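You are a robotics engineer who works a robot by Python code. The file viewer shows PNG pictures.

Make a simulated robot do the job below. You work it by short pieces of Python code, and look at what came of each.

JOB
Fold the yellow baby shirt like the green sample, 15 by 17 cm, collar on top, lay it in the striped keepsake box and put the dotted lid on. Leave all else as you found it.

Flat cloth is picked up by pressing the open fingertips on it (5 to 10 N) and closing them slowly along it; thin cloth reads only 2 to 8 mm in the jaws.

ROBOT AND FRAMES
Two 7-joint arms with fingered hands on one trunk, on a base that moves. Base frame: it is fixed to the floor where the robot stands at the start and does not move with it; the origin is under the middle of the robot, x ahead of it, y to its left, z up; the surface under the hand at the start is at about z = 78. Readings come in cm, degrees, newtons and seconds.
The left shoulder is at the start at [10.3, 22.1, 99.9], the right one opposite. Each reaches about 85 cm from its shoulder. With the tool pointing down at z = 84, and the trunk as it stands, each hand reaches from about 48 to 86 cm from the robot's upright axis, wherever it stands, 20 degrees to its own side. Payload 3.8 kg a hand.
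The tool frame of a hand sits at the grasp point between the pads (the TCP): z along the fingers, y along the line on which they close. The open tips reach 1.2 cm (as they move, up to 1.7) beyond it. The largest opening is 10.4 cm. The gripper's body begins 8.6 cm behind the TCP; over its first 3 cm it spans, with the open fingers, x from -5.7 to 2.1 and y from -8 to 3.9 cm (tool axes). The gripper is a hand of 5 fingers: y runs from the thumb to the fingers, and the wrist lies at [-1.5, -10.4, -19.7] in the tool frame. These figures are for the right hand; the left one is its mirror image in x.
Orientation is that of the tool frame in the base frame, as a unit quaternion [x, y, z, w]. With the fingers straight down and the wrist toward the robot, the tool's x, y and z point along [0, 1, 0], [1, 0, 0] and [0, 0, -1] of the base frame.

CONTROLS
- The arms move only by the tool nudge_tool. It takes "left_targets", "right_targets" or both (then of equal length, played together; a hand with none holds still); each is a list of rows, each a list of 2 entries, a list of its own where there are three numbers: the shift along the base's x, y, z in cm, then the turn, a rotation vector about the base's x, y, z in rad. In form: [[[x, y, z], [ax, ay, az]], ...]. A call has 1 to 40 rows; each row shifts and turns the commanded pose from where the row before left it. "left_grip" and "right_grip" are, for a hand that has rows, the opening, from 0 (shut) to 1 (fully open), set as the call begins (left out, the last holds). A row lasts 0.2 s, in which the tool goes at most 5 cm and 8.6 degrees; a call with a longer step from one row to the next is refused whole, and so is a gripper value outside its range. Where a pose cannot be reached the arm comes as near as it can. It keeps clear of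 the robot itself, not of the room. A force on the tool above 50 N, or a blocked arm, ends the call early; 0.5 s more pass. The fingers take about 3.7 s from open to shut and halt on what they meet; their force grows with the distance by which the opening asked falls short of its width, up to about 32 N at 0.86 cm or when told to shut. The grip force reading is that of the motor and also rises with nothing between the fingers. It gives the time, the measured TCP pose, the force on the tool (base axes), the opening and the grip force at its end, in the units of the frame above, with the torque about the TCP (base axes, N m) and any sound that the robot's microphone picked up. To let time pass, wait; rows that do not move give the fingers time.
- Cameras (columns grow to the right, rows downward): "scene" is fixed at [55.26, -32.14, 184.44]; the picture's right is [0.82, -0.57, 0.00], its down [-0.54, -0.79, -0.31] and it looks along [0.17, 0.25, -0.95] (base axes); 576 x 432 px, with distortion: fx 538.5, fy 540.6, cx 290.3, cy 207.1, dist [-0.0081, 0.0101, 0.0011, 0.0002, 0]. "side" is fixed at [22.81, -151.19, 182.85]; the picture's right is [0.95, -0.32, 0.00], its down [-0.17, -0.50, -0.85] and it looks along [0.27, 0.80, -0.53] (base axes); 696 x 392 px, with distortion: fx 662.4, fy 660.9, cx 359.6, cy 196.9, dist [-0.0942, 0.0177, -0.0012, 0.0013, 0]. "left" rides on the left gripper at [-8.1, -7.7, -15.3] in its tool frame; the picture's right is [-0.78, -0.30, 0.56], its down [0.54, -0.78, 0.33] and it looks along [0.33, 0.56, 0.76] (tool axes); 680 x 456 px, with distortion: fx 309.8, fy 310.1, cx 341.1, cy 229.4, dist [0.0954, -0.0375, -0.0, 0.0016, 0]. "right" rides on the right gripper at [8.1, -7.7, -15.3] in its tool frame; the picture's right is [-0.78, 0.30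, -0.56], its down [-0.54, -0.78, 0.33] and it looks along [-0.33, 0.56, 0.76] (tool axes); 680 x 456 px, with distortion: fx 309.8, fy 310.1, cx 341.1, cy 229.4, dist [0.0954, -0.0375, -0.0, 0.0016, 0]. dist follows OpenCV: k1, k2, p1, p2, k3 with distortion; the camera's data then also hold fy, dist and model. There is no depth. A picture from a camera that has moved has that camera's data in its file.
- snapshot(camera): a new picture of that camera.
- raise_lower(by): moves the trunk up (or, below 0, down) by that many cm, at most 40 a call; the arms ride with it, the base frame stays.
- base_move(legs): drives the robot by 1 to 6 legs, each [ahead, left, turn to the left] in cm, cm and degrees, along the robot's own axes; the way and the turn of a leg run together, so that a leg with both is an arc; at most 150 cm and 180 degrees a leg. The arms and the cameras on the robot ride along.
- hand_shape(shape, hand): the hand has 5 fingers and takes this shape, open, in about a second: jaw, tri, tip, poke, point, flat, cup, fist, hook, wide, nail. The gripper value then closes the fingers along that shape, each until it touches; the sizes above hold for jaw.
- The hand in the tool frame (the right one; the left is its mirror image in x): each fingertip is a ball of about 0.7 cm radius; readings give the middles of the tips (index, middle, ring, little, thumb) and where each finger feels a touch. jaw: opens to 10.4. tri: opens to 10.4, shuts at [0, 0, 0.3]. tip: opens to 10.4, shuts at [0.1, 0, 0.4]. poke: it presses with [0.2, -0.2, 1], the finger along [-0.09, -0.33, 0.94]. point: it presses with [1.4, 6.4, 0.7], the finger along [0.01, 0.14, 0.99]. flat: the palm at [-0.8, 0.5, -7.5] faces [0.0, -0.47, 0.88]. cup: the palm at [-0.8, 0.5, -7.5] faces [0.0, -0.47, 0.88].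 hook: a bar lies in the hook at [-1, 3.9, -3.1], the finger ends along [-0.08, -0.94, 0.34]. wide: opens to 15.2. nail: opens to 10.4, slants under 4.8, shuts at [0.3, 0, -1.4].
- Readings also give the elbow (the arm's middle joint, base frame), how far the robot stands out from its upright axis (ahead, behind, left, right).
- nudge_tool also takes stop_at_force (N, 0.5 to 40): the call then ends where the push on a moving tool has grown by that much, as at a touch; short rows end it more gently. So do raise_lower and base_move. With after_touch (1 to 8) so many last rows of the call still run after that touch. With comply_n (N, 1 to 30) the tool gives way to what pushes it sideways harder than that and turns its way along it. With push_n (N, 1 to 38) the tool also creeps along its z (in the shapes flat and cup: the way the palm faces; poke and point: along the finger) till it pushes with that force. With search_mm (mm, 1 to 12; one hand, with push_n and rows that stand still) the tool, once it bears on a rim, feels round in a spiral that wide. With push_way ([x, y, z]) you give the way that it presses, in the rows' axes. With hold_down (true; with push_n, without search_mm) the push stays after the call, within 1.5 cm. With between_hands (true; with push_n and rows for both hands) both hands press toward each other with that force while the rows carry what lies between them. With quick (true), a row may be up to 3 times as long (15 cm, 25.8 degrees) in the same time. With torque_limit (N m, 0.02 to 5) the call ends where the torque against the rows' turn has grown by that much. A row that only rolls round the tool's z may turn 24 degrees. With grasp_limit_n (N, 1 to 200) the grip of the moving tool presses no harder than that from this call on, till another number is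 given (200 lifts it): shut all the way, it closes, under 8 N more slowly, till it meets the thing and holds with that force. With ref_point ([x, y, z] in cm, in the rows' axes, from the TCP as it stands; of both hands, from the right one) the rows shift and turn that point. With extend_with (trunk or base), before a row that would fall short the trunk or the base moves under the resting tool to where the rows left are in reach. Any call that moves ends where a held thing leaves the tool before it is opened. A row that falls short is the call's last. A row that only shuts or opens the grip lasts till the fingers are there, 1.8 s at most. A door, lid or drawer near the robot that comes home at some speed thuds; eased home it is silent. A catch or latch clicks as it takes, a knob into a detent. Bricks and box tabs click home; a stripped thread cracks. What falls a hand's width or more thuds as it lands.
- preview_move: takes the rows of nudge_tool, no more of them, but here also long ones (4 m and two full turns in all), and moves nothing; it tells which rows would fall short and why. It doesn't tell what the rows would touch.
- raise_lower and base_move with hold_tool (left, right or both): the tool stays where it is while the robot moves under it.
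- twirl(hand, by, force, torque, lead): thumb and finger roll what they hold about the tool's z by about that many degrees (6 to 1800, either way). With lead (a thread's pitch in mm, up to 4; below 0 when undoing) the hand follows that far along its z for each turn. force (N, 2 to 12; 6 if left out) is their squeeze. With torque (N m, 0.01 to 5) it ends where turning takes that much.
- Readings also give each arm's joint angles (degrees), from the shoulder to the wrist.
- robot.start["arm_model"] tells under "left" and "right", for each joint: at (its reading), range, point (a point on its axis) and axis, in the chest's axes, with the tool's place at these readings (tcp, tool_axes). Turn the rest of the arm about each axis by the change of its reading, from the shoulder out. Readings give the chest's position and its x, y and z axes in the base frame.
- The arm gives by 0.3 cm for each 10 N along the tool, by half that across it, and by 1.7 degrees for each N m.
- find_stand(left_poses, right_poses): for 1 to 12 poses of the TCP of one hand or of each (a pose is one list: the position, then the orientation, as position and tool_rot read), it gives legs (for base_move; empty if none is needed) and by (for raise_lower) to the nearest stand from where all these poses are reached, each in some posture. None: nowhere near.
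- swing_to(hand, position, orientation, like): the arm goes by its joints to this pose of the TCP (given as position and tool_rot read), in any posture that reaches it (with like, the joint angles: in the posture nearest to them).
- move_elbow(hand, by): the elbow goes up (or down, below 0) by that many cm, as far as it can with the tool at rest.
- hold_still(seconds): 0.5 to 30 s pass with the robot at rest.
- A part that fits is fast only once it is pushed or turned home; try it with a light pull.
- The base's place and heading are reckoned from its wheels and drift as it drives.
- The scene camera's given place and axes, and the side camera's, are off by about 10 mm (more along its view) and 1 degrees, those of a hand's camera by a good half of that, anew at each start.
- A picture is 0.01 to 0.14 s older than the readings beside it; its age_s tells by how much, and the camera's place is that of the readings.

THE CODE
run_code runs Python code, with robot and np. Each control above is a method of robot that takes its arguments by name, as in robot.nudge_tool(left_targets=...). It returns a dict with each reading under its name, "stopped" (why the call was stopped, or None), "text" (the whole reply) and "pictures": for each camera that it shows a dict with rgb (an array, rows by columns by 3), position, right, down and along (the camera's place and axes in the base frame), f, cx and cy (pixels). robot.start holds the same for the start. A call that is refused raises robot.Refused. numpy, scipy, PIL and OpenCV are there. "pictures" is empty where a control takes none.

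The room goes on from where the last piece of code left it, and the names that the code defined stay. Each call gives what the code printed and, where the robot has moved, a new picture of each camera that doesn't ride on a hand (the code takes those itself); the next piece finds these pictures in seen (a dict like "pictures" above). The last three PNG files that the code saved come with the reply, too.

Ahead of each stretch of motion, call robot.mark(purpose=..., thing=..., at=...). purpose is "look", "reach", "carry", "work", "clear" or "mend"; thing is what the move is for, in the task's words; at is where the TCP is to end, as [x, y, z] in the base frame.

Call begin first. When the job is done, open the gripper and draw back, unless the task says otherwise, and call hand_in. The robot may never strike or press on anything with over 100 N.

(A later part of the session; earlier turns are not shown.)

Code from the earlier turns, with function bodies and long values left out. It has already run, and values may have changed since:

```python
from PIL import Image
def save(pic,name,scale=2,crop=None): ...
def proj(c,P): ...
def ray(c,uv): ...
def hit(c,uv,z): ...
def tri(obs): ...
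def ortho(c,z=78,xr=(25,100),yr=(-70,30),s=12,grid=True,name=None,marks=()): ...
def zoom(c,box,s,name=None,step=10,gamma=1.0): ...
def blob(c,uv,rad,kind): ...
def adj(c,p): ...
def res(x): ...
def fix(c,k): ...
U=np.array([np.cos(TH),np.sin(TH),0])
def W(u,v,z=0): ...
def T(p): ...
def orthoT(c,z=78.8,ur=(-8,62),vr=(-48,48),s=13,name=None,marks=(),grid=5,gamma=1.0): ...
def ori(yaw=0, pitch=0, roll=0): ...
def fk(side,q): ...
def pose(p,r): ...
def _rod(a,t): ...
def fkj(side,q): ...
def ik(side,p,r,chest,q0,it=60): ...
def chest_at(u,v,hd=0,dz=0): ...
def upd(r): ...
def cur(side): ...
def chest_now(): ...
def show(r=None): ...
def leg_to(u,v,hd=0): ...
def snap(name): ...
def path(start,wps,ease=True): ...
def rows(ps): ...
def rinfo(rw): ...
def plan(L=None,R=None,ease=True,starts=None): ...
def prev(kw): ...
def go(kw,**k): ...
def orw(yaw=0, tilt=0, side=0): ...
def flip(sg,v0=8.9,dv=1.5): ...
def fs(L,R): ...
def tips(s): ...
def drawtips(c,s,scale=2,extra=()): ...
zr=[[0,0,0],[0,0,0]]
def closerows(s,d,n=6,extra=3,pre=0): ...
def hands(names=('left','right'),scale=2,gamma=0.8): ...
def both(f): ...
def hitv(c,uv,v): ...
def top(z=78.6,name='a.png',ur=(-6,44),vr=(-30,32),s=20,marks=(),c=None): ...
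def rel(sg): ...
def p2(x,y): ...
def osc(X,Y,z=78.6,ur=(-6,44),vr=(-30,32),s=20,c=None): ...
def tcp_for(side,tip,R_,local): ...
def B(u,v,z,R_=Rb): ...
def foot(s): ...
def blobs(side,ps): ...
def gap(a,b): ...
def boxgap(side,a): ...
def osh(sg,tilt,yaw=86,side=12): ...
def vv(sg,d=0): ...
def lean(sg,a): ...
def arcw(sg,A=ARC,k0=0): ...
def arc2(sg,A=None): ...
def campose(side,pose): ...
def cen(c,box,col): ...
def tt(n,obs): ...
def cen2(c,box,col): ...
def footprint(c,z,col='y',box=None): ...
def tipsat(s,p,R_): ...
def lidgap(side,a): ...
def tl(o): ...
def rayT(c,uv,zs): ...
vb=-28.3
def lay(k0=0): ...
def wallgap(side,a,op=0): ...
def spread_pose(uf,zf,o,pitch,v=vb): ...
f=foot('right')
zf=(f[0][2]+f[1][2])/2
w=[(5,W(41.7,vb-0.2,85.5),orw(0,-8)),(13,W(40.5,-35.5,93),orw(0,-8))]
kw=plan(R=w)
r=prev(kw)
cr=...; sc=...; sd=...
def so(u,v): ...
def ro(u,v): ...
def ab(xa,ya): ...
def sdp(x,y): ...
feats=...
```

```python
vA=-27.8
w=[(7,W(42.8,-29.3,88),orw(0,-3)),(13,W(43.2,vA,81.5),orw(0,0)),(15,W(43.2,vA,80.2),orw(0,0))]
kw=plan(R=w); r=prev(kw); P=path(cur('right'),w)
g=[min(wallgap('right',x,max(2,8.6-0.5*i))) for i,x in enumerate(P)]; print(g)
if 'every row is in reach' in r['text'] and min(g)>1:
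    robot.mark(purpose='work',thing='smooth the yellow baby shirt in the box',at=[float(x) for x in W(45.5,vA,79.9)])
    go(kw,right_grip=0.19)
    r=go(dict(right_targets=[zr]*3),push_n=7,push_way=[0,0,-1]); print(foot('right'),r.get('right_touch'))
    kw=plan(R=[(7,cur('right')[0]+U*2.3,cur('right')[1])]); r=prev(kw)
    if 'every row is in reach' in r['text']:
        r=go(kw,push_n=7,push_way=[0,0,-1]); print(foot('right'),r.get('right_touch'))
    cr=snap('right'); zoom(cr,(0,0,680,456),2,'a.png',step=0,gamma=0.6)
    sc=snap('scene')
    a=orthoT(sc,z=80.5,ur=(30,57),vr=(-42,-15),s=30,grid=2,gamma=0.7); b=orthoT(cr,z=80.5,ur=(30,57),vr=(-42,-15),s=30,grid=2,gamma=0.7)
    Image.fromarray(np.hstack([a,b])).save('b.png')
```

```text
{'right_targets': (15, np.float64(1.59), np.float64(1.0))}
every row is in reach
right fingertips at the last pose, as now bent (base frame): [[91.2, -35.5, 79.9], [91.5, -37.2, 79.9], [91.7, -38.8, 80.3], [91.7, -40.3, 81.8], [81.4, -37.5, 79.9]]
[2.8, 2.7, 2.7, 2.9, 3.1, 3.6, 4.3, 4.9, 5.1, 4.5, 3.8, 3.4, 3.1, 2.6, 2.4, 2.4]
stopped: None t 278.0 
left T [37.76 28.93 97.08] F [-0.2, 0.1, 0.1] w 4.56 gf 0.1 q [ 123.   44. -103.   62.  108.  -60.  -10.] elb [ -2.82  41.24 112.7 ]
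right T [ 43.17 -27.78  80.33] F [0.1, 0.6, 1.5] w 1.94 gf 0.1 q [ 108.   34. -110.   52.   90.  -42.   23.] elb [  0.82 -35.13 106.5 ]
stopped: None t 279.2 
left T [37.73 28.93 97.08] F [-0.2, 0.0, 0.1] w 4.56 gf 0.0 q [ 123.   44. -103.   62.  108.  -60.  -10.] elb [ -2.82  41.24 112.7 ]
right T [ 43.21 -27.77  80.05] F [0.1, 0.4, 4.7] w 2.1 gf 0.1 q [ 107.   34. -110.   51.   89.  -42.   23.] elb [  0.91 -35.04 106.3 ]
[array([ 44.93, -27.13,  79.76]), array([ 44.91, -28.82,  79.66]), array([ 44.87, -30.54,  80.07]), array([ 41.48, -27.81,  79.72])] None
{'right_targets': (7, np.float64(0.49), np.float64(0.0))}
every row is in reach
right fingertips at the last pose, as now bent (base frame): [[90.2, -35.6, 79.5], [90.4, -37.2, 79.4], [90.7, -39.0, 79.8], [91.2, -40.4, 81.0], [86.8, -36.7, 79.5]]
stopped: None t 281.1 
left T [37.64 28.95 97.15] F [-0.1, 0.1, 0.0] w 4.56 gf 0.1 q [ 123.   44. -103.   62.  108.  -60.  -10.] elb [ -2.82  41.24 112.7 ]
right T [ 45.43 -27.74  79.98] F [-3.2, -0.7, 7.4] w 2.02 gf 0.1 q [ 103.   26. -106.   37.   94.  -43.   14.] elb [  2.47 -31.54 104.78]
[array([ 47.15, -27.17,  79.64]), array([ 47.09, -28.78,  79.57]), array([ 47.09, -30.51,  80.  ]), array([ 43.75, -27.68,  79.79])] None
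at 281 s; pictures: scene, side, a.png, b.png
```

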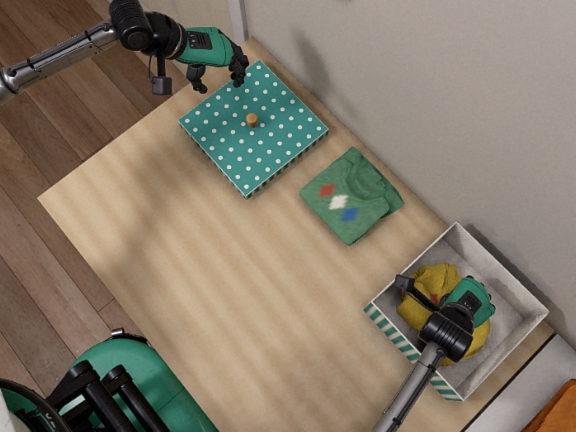

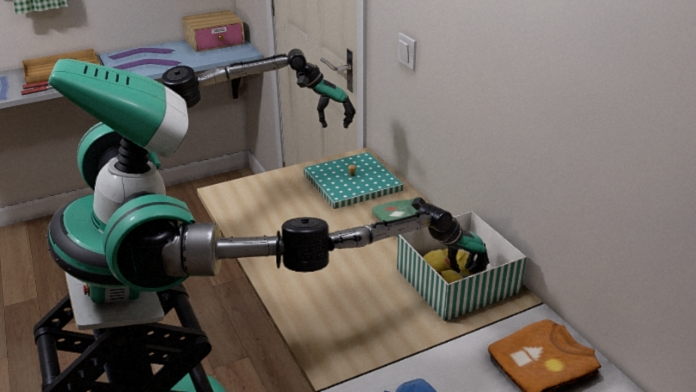

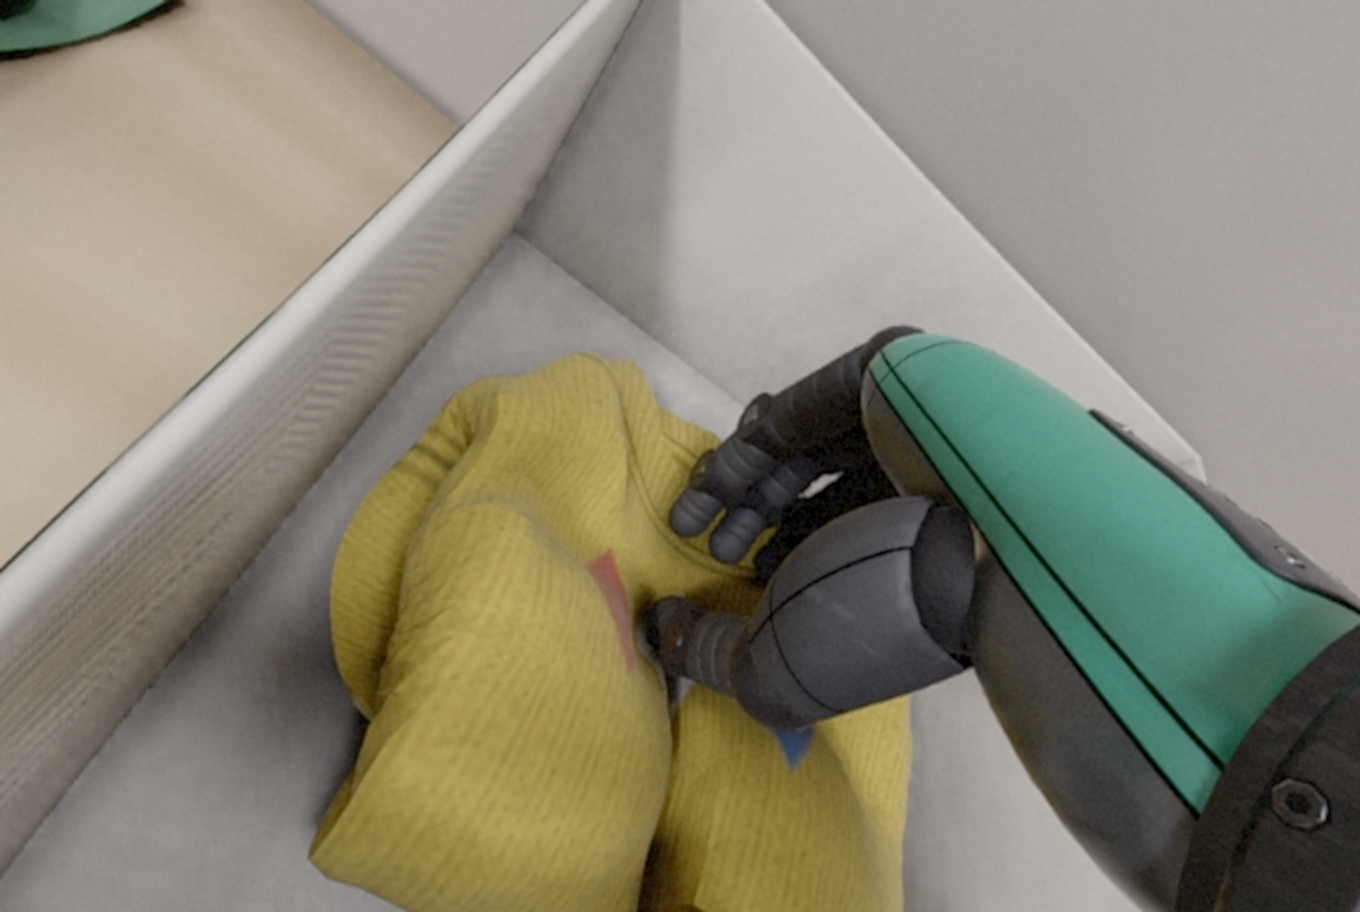

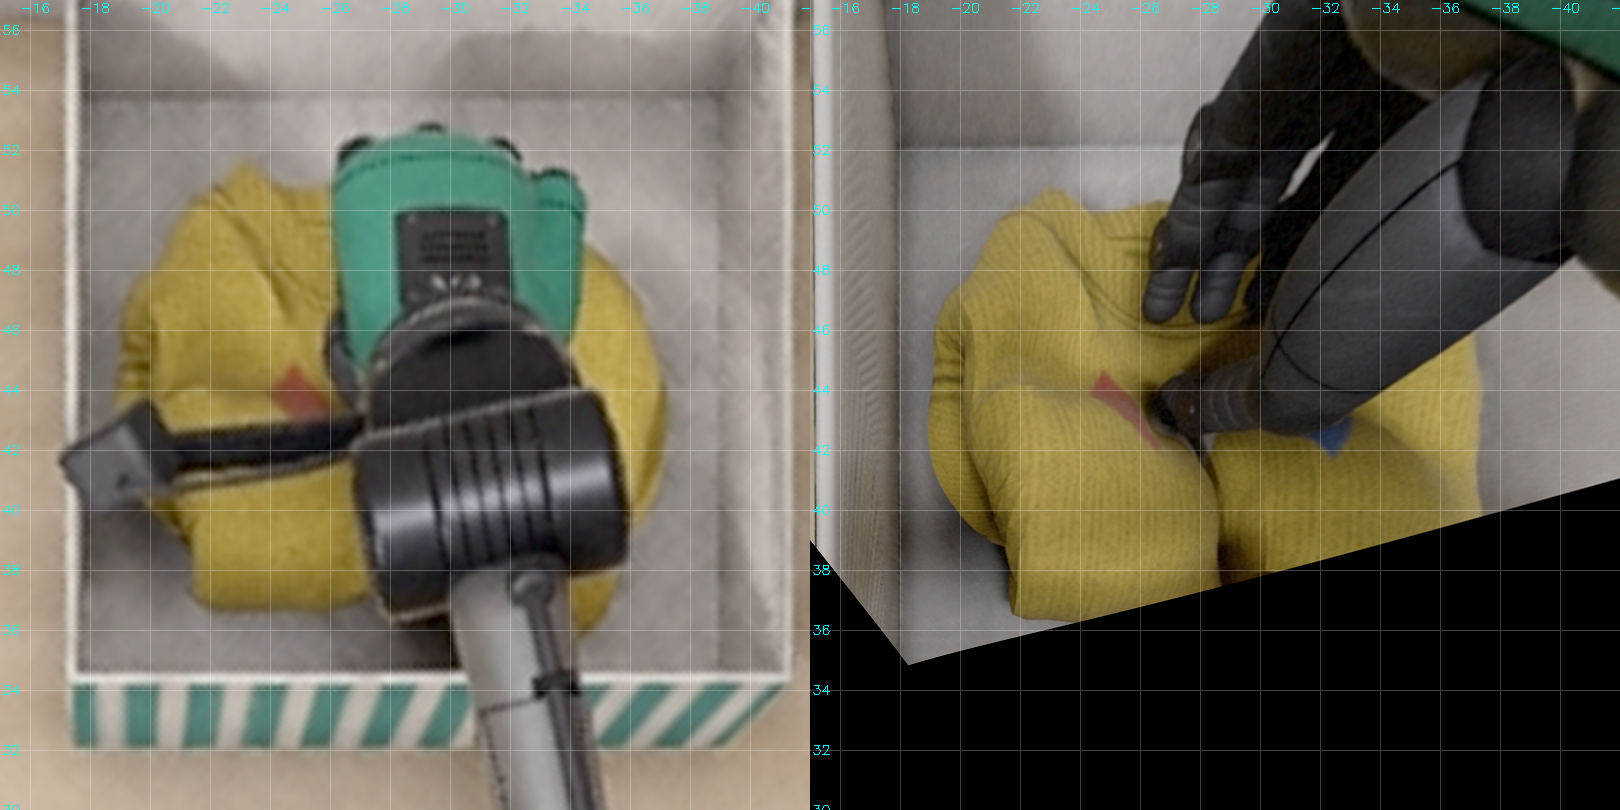

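```python
w=[(5,W(44.6,-27.3,85.3),orw(0,-3)),(9,W(40.8,-23.9,86.6),orw(0,-11)),(16,W(39.3,-23.1,80.7),orw(0,-16))]
kw=plan(R=w); r=prev(kw); P=path(cur('right'),w)
g=[wallgap('right',x,2.1) for x in P]; print(np.min(g,0))
if 'every row is in reach' in r['text'] and np.min(g)>1:
    robot.mark(purpose='work',thing='pat the fold of the yellow baby shirt flat',at=[float(x) for x in w[-1][1]])
    go(kw)
    r=go(dict(right_targets=[zr]*3),push_n=8,push_way=[0,0,-1]); print(foot('right'),r.get('right_touch'))
    cr=snap('right'); zoom(cr,(0,0,680,456),2,'a.png',step=0,gamma=0.6)
    sc=snap('scene')
    a=orthoT(sc,z=80.5,ur=(30,57),vr=(-42,-15),s=30,grid=2,gamma=0.7); b=orthoT(cr,z=80.5,ur=(30,57),vr=(-42,-15),s=30,grid=2,gamma=0.7)
    Image.fromarray(np.hstack([a,b])).save('b.png')
```

```text
{'right_targets': (16, np.float64(1.65), np.float64(2.4))}
every row is in reach
right fingertips at the last pose, as now bent (base frame): [[83.3, -31.9, 79.4], [83.4, -33.6, 79.5], [83.9, -35.3, 79.8], [84.7, -36.7, 80.9], [80.2, -33.0, 80.6]]
[1.4 3.3 2.7 5.7]
stopped: None t 284.8 
left T [37.7  28.92 97.11] F [-0.1, 0.1, 0.2] w 4.56 gf 0.0 q [ 123.   44. -103.   62.  108.  -60.  -10.] elb [ -2.82  41.24 112.7 ]
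right T [ 39.39 -23.1   80.66] F [1.3, 0.3, 5.9] w 2.08 gf 0.1 q [ 107.   25. -107.   43.   97.  -62.   19.] elb [  2.75 -30.96 106.51]
stopped: None t 286.1 
left T [37.68 28.93 97.12] F [-0.2, 0.0, 0.3] w 4.56 gf 0.0 q [ 123.   44. -103.   62.  108.  -60.  -10.] elb [ -2.82  41.24 112.7 ]
right T [ 39.4  -23.07  80.66] F [0.1, 0.5, 6.5] w 2.16 gf 0.1 q [ 107.   25. -106.   42.   97.  -62.   19.] elb [  2.75 -30.87 106.5 ]
[array([ 40.87, -22.46,  79.75]), array([ 41.03, -24.16,  79.9 ]), array([ 41.08, -25.96,  80.16]), array([ 37.63, -23.04,  80.9 ])] None
at 288 s; pictures: scene, side, a.png, b.png
```

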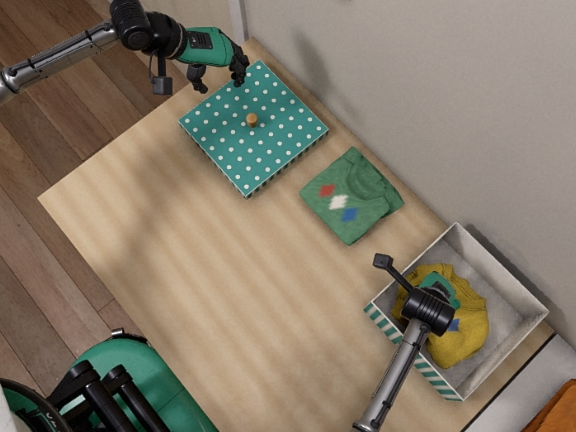

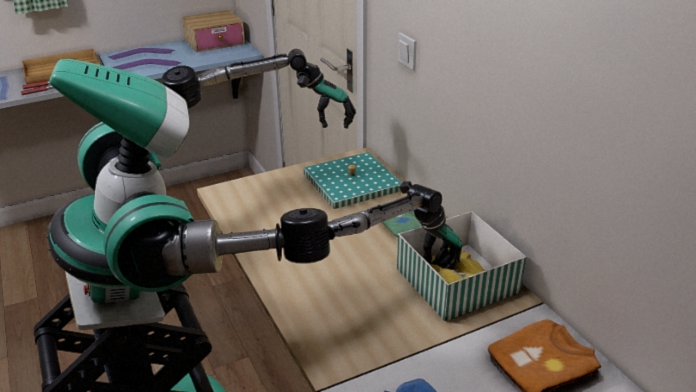

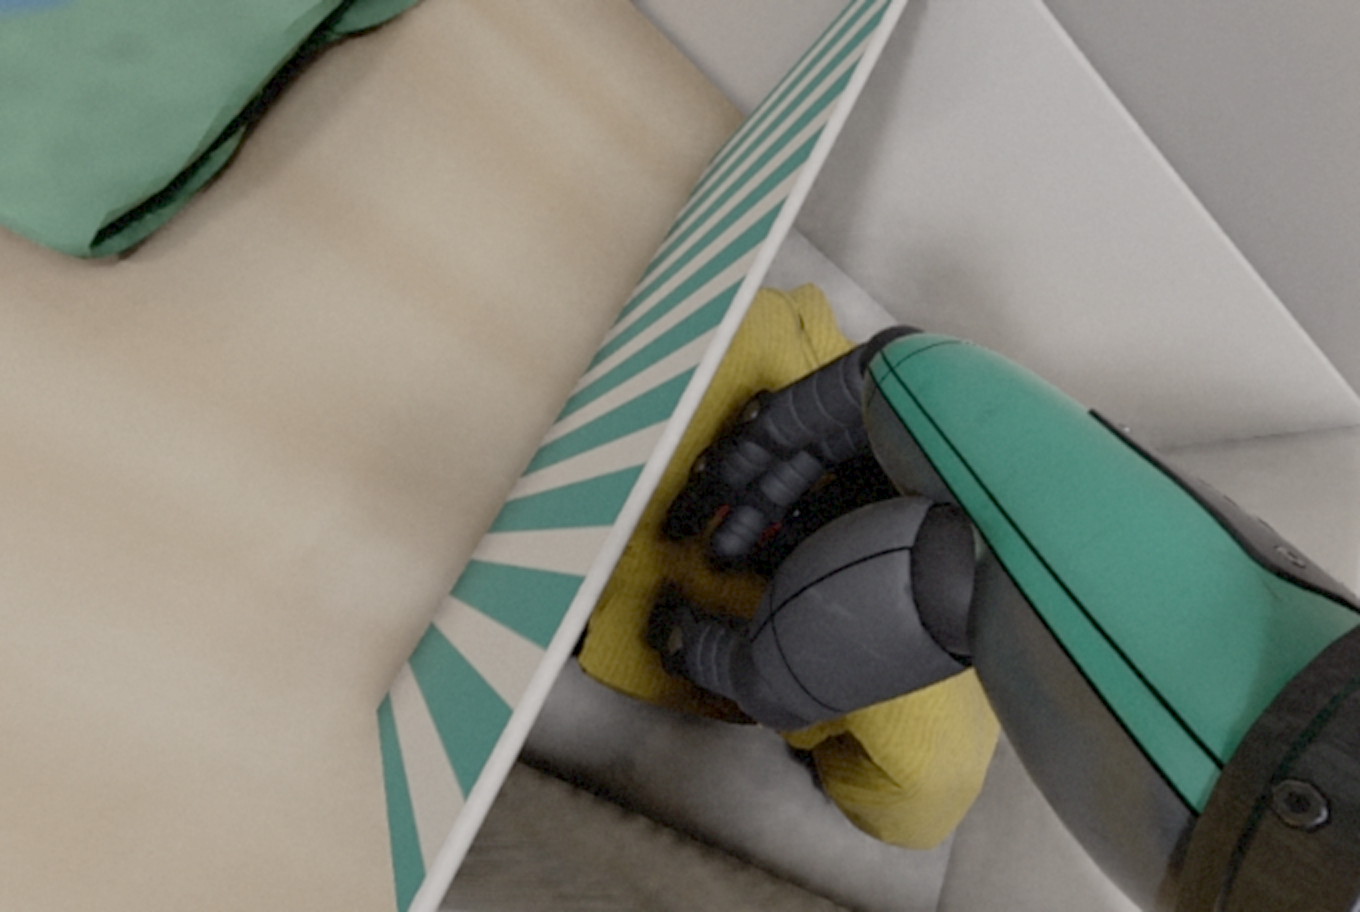

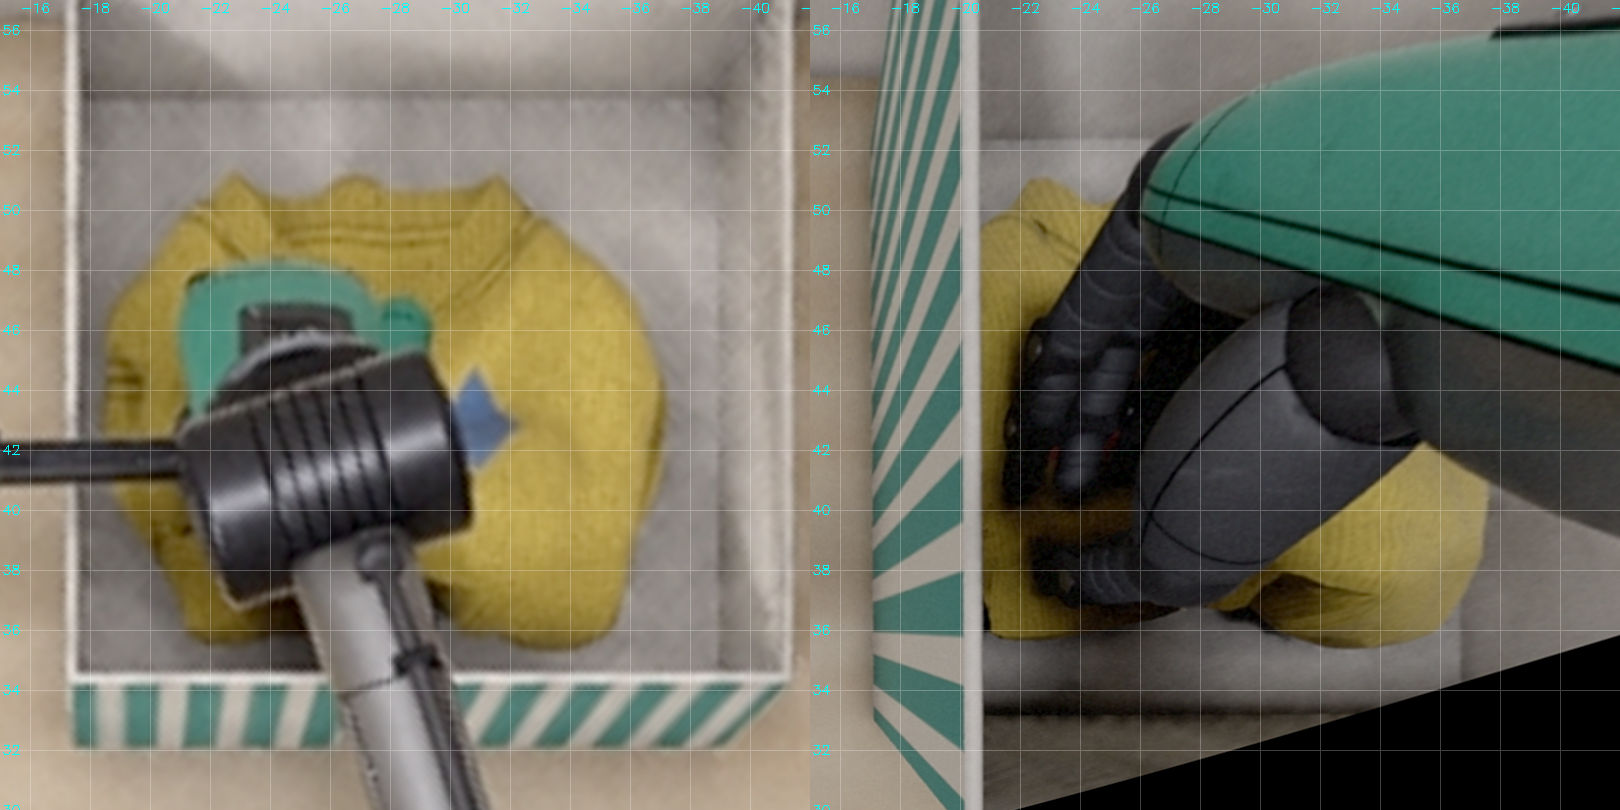

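```python
w=[(6,W(39.6,-23.8,85.8),orw(0,-15)),(13,W(39.6,-31.2,87.0),orw(0,-15))]
kw=plan(R=w); r=prev(kw); P=path(cur('right'),w)
g=[wallgap('right',x,2.1) for x in P]; print(np.min(g,0))
def boxview(z=80.5):
    global cr,sc,sd
    cr=snap('right'); zoom(cr,(0,0,680,456),2,'a.png',step=0,gamma=0.6)
    sc=snap('scene'); sd=snap('side'); zoom(sd,(390,200,540,300),8,'c.png',gamma=0.7)
    a=orthoT(sc,z=z,ur=(30,57),vr=(-42,-15),s=30,grid=2,gamma=0.7); b=orthoT(cr,z=z,ur=(30,57),vr=(-42,-15),s=30,grid=2,gamma=0.7)
    Image.fromarray(np.hstack([a,b])).save('b.png')
if 'every row is in reach' in r['text'] and np.min(g)>1:
    robot.mark(purpose='work',thing='pat the fold of the yellow baby shirt flat',at=[float(x) for x in W(39.3,-31.3,80.6)])
    go(kw); boxview()
```

```text
{'right_targets': (13, np.float64(1.53), np.float64(0.2))}
every row is in reach
right fingertips at the last pose, as now bent (base frame): [[84.2, -40.0, 86.0], [84.5, -41.7, 86.0], [84.5, -43.4, 86.2], [85.2, -44.8, 87.4], [82.0, -41.0, 86.7]]
[1.5 8.  2.7 2.6]
stopped: None t 295.3 
left T [37.76 28.92 97.09] F [-0.1, 0.1, 0.1] w 4.56 gf 0.2 q [ 123.   44. -103.   62.  108.  -60.  -10.] elb [ -2.82  41.24 112.7 ]
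right T [ 39.56 -31.22  86.54] F [-0.2, 0.6, -0.4] w 1.92 gf 0.1 q [ 110.   30. -100.   36.   97.  -68.    6.] elb [  1.73 -33.13 108.09]
at 295 s; pictures: scene, side, a.png, c.png, b.png
```

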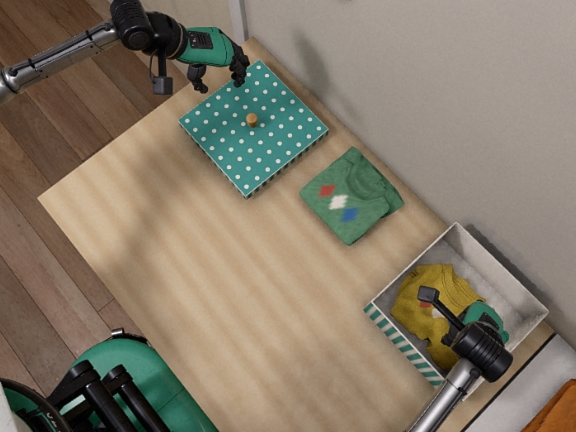

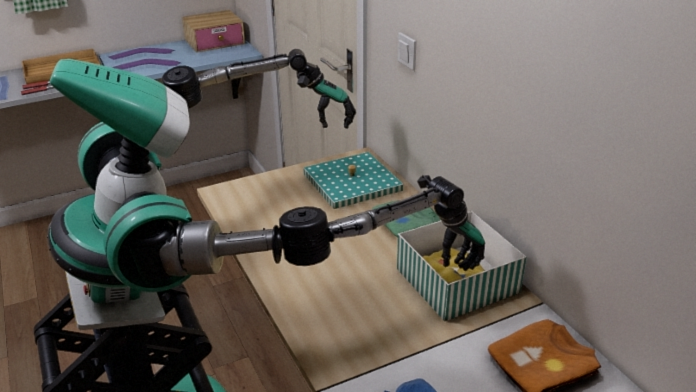

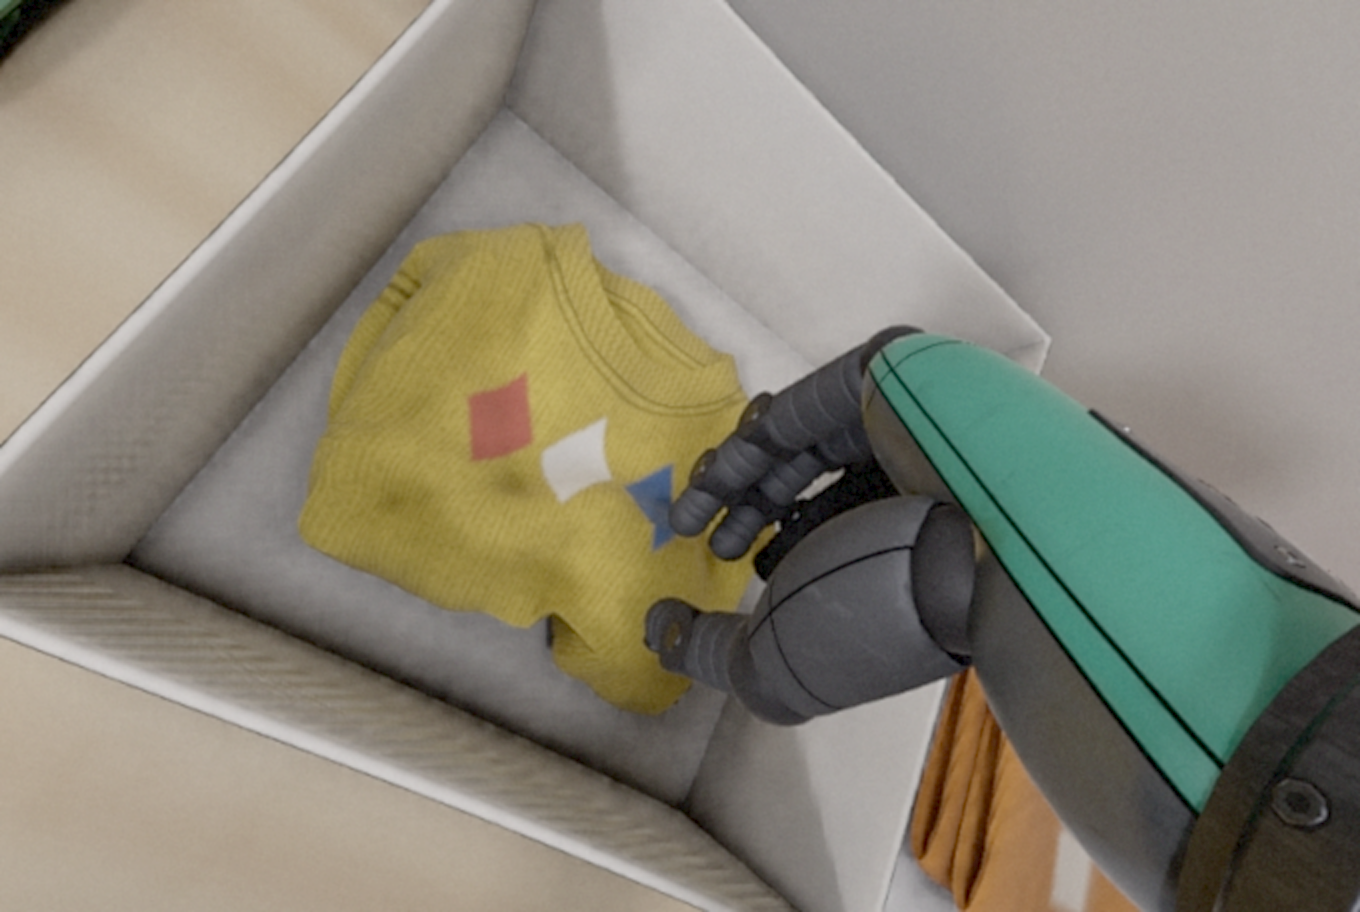

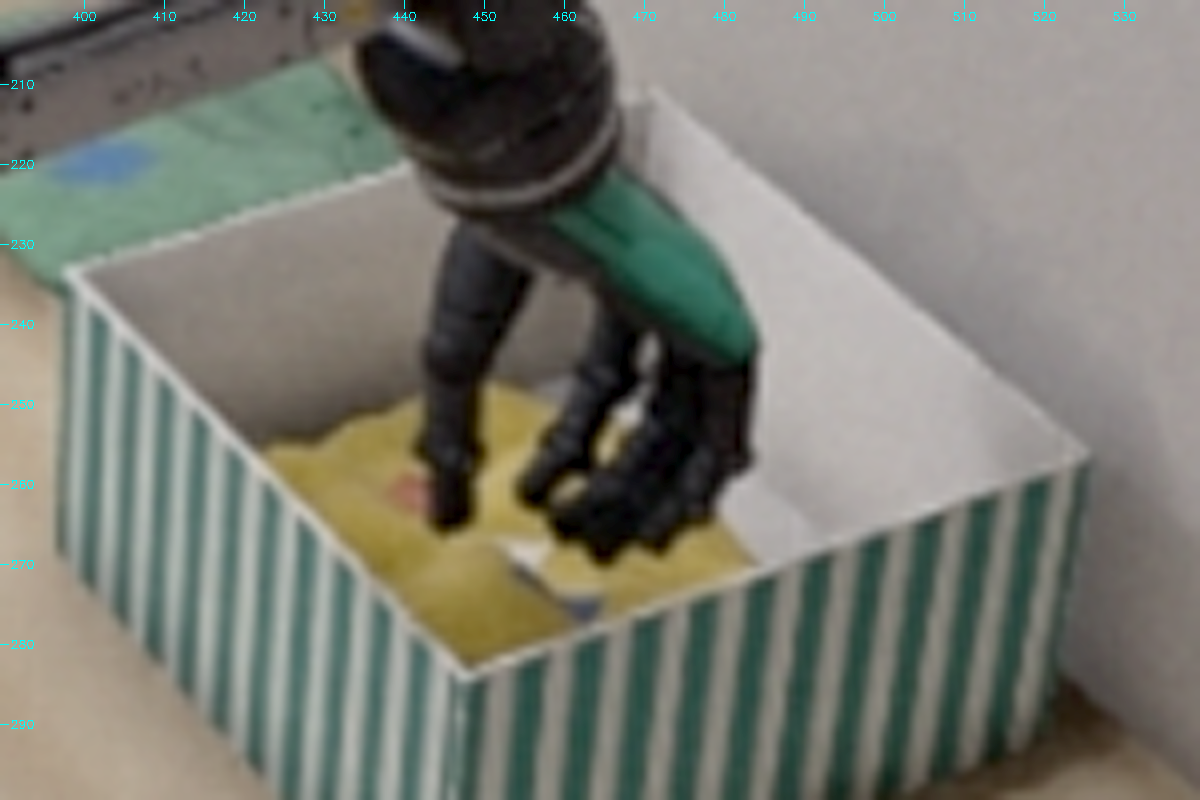

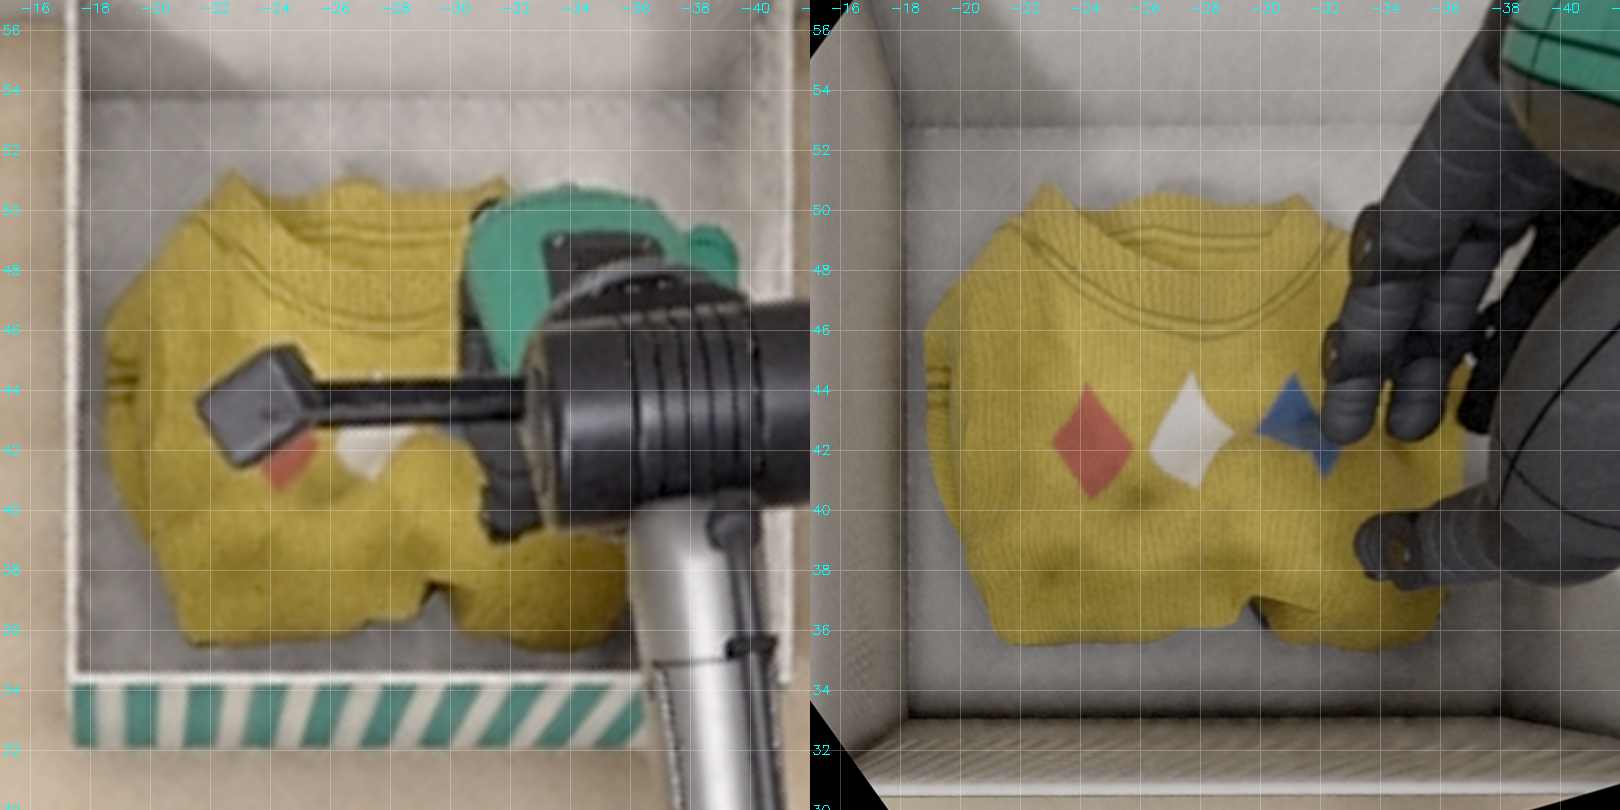

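```python
w=[(8,W(39.2,-30.7,80.75),orw(0,-16))]
kw=plan(R=w); r=prev(kw); g=[wallgap('right',x,2.1) for x in path(cur('right'),w)]; print(np.min(g,0))
if 'every row is in reach' in r['text'] and np.min(g)>1:
    go(kw,stop_at_force=10)
    r=go(dict(right_targets=[zr]*4),push_n=8,push_way=[0,0,-1]); print(foot('right'),r.get('right_touch'))
    w=[(6,W(39.8,-30.9,86),orw(0,-13)),(12,W(41,-34,92),orw(0,-5))]
    kw=plan(R=w); r=prev(kw); g=[wallgap('right',x,2.1) for x in path(cur('right'),w)]; print(np.min(g,0))
    if 'every row is in reach' in r['text'] and np.min(g)>1:
        go(kw,right_grip=0.7); boxview()
```

```text
{'right_targets': (8, np.float64(1.07), np.float64(0.1))}
every row is in reach
right fingertips at the last pose, as now bent (base frame): [[84.3, -39.5, 79.9], [84.5, -41.2, 79.9], [84.8, -42.8, 80.2], [85.7, -44.2, 81.4], [81.0, -40.6, 80.9]]
[1.3 8.1 7.4 2.3]
stopped: None t 298.3 
left T [37.73 28.93 97.09] F [-0.1, 0.2, 0.1] w 4.56 gf 0.1 q [ 123.   44. -103.   62.  108.  -61.  -10.] elb [ -2.84  41.25 112.61]
right T [ 39.27 -30.74  80.91] F [-0.1, 0.4, 3.3] w 1.9 gf 0.0 q [ 106.   30. -104.   39.   98.  -62.    9.] elb [  1.78 -33.46 106.  ]
stopped: None t 299.7 
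left T [37.7  28.96 97.11] F [-0.1, 0.2, 0.1] w 4.56 gf 0.0 q [ 123.   44. -103.   62.  108.  -61.  -10.] elb [ -2.84  41.25 112.61]
right T [ 39.23 -30.74  80.63] F [-0.1, 0.2, 6.3] w 2.3 gf 0.1 q [ 106.   30. -104.   39.   98.  -62.    9.] elb [  1.76 -33.56 105.9 ]
[array([ 40.81, -30.12,  79.81]), array([ 40.71, -31.85,  79.87]), array([ 40.85, -33.55,  80.09]), array([ 37.4 , -30.71,  80.93])] None
{'right_targets': (12, np.float64(1.53), np.float64(1.8))}
every row is in reach
right fingertips at the last pose, as now bent (base frame): [[86.6, -42.4, 91.1], [86.9, -44.1, 91.2], [87.2, -45.8, 91.4], [87.8, -47.2, 92.7], [83.3, -43.6, 91.6]]
[1.3 8.  7.2 2.2]
stopped: None t 302.8 
left T [37.76 28.9  97.08] F [-0.1, 0.0, 0.0] w 4.56 gf 0.0 q [ 123.   44. -103.   62.  108.  -61.  -10.] elb [ -2.84  41.25 112.61]
right T [ 40.95 -33.96  91.65] F [-0.3, 0.5, -0.1] w 7.12 gf 0.0 q [ 116.   38. -102.   46.   96.  -62.    8.] elb [ -0.45 -36.76 110.2 ]
at 303 s; pictures: scene, side, a.png, c.png, b.png
```

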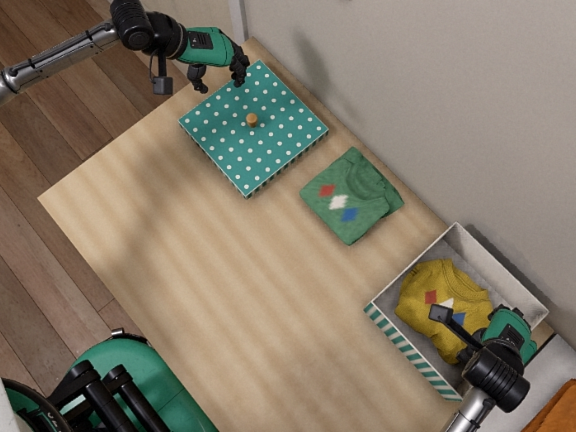

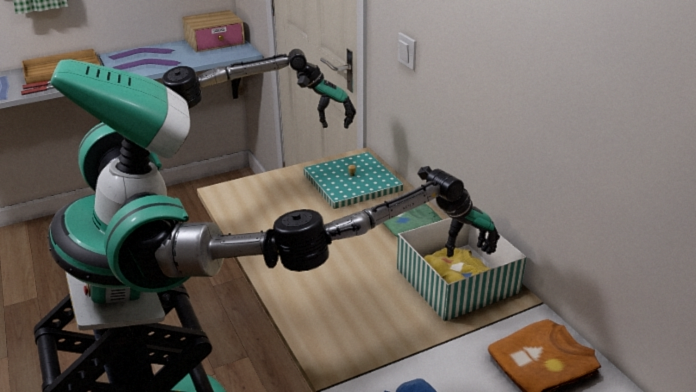

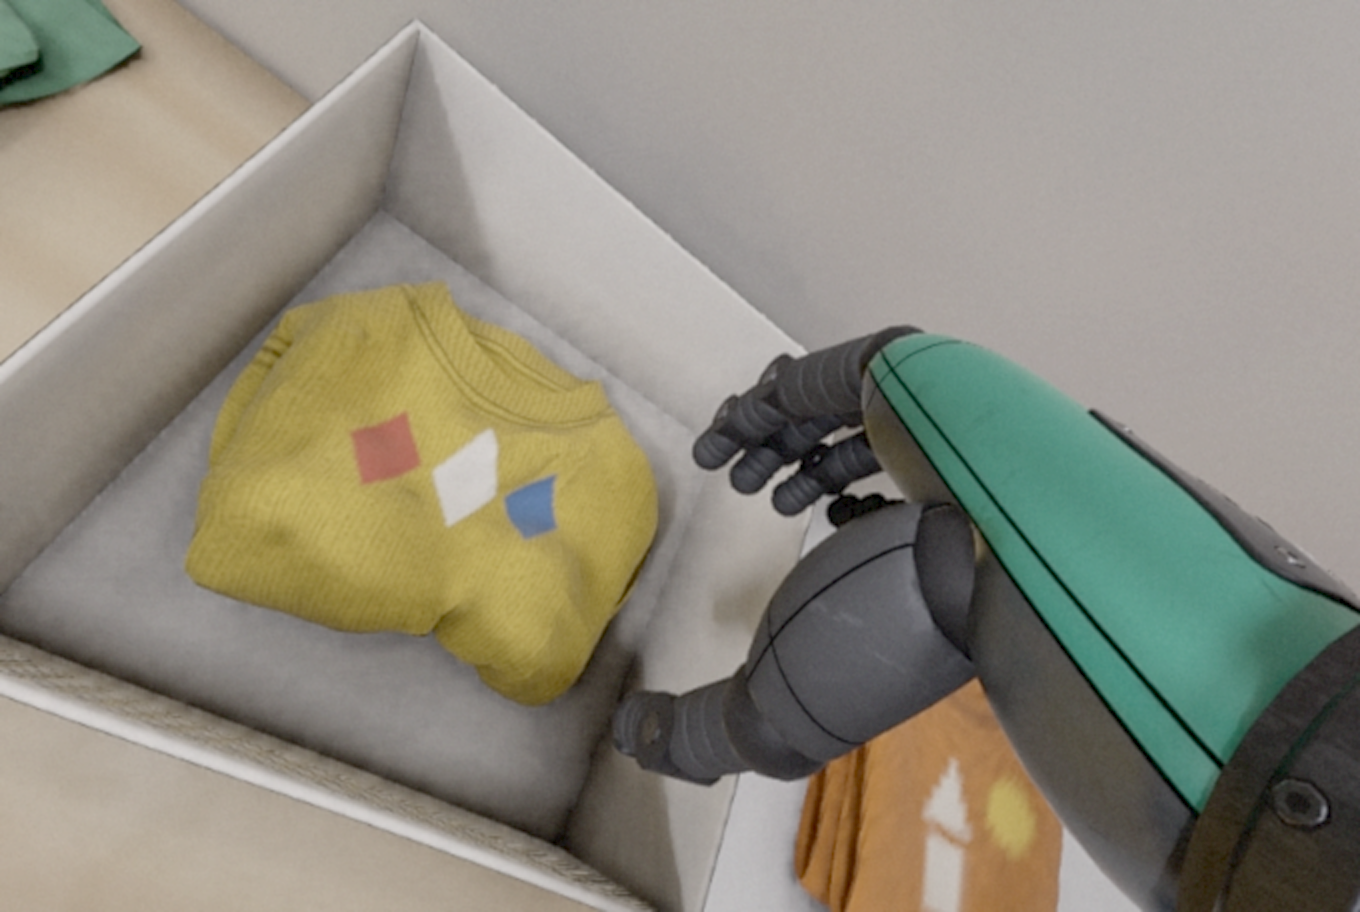

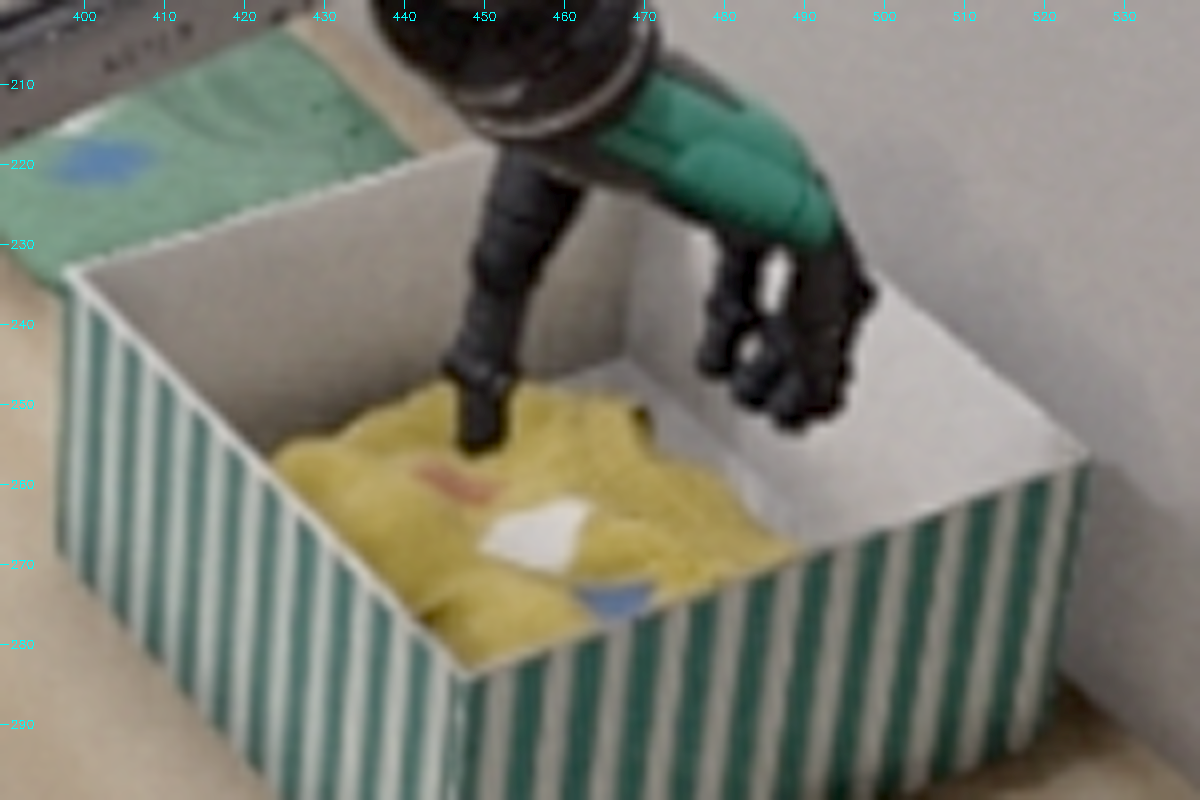

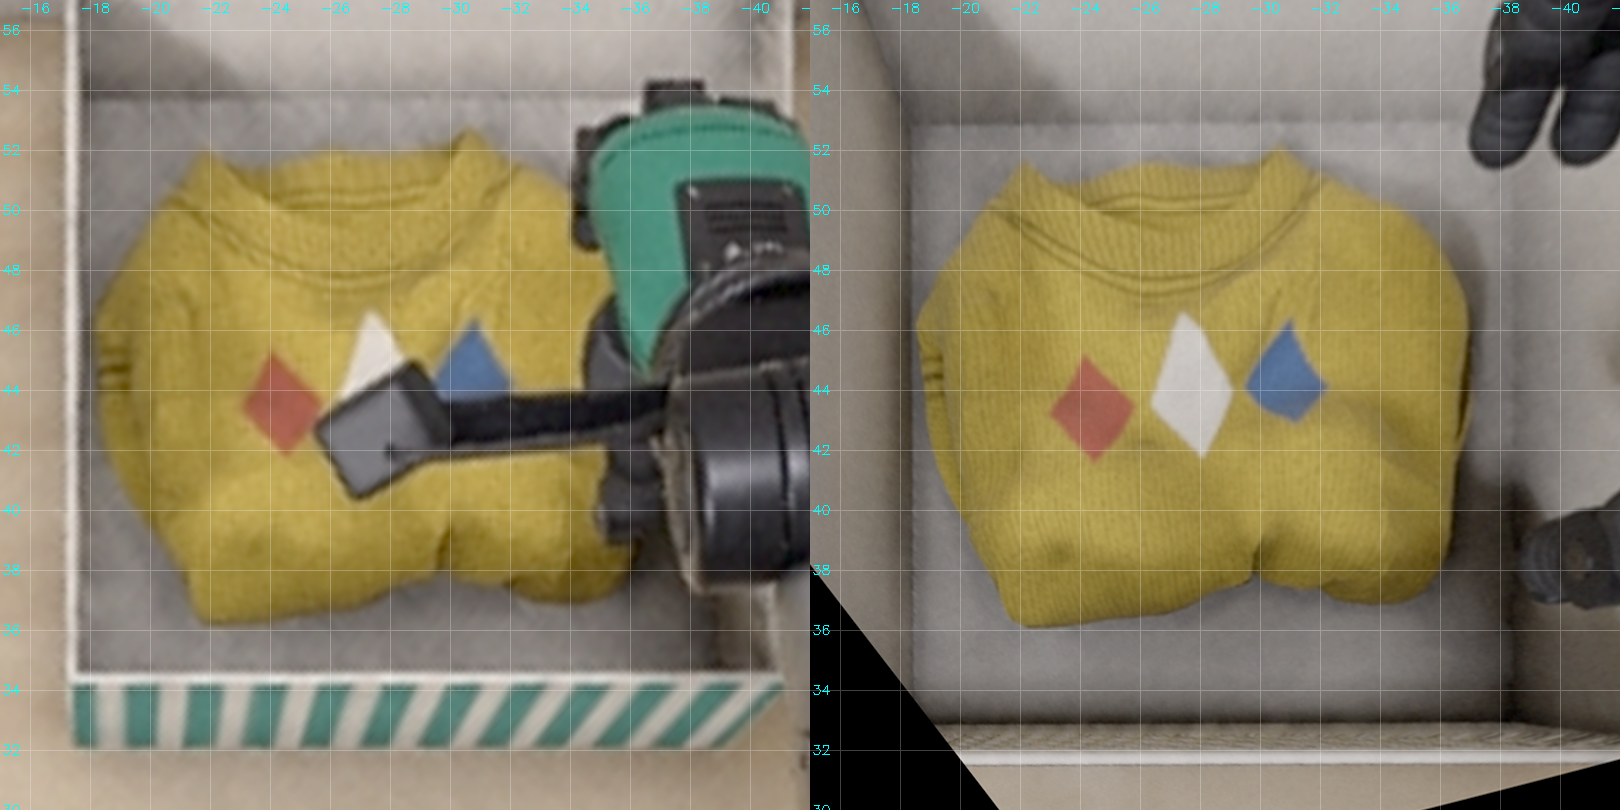

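```python
def sdq(x,y): return (390+(x+0.5)/8-0.5,200+(y+0.5)/8-0.5)
feats={'red lo':((287,458),(1095,462),(420,467)),'red hi':((273,352),(1086,356),(500,497)),'white hi':((372,311),(1183,312),(588,500)),'collar L':((205,150),(1022,162),(638,408)),'Lseam':((115,370),(933,376),None),'Lcorner':((96,325),(917,326),None),'foldL':((205,622),(1015,625),None),'notch':((443,545),(1258,548),(425,615))}
for k,(a_,b_,c_) in feats.items():
    obs=[(sc,so(*ab(*a_))),(cr,ro(*ab(b_[0]-810,b_[1])))]
    P,e=tri(obs); s=f'{k}: sc+R {T(P)}'
    if c_: P2,e2=tri([obs[0],(sd,sdq(*c_))]); s+=f'  sc+sd {T(P2)} {e2[1]}'
    print(s)
print('white lo',T(tri([(cr,ro(*ab(1202-810,458))),(sd,sdq(480,548))])[0]))
print('right hump crest',rayT(sd,sdq(500,570),(81,82,83,84)),'left hump crest',rayT(sd,sdq(380,480),(81,82,83,84)))
print('R cam floor corners',[T(hit(cr,p2(*x),78.55)) for x in((383,210),(557,845),(0,598))])
for z in(79.5,80.5): print(z,footprint(cr,z,box=(80,130,340,360)))
print('right edge',rayT(cr,p2(657,505),(79.5,80.5,81.5)),'left corner',rayT(cr,p2(285,315),(79,80)))
```

```text
red lo: sc+R [ 41.41 -24.52  81.43]  sc+sd [ 41.14 -24.49  83.28] [-0.7  0.1]
red hi: sc+R [ 45.63 -24.15  79.26]  sc+sd [ 45.09 -24.03  80.5 ] [ 0.7 -0.2]
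white hi: sc+R [ 46.73 -27.44  80.21]  sc+sd [ 45.98 -27.22  82.22] [ 0.4 -0.1]
collar L: sc+R [ 52.57 -21.88  78.95]  sc+sd [ 51.98 -21.79  80.16] [ 0.5 -0.2]
Lseam: sc+R [ 44.98 -18.82  79.26]
Lcorner: sc+R [ 46.63 -18.22  79.19]
foldL: sc+R [ 36.17 -21.85  80.81]
notch: sc+R [ 38.46 -29.63  82.11]  sc+sd [ 38.37 -29.57  82.14] [ 0.2 -0.1]
white lo [ 41.28 -27.91  82.46]
right hump crest [[42.4, -27.6, 81.0], [41.7, -28.6, 82.0], [40.9, -29.7, 83.0], [40.1, -30.7, 84.0]] left hump crest [[41.6, -22.0, 81.0], [40.9, -23.1, 82.0], [40.1, -24.2, 83.0], [39.3, -25.3, 84.0]]
R cam floor corners [array([ 54.14, -17.98,  78.55]), array([ 32.86, -39.29,  78.55]), array([ 33.62, -17.99,  78.55])]
79.5 {'centre': array([ 44.5, -28.1]), 'size': array([16.1, 19.4]), 'ang': 3.9, 'area': 253.0, 'u': (np.float32(36.1), np.float32(52.6)), 'v': (np.float32(-37.6), np.float32(-18.4))}
80.5 {'centre': array([ 44.1, -28. ]), 'size': array([15.5, 18.7]), 'ang': 3.9, 'area': 235.0, 'u': (np.float32(36.1), np.float32(51.9)), 'v': (np.float32(-37.2), np.float32(-18.6))}
right edge [[48.4, -36.8, 79.5], [48.0, -36.4, 80.5], [47.5, -36.0, 81.5]] left corner [[46.7, -18.2, 79.0], [46.2, -18.5, 80.0]]
at 303 s; pictures: none, as the robot has not moved
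```

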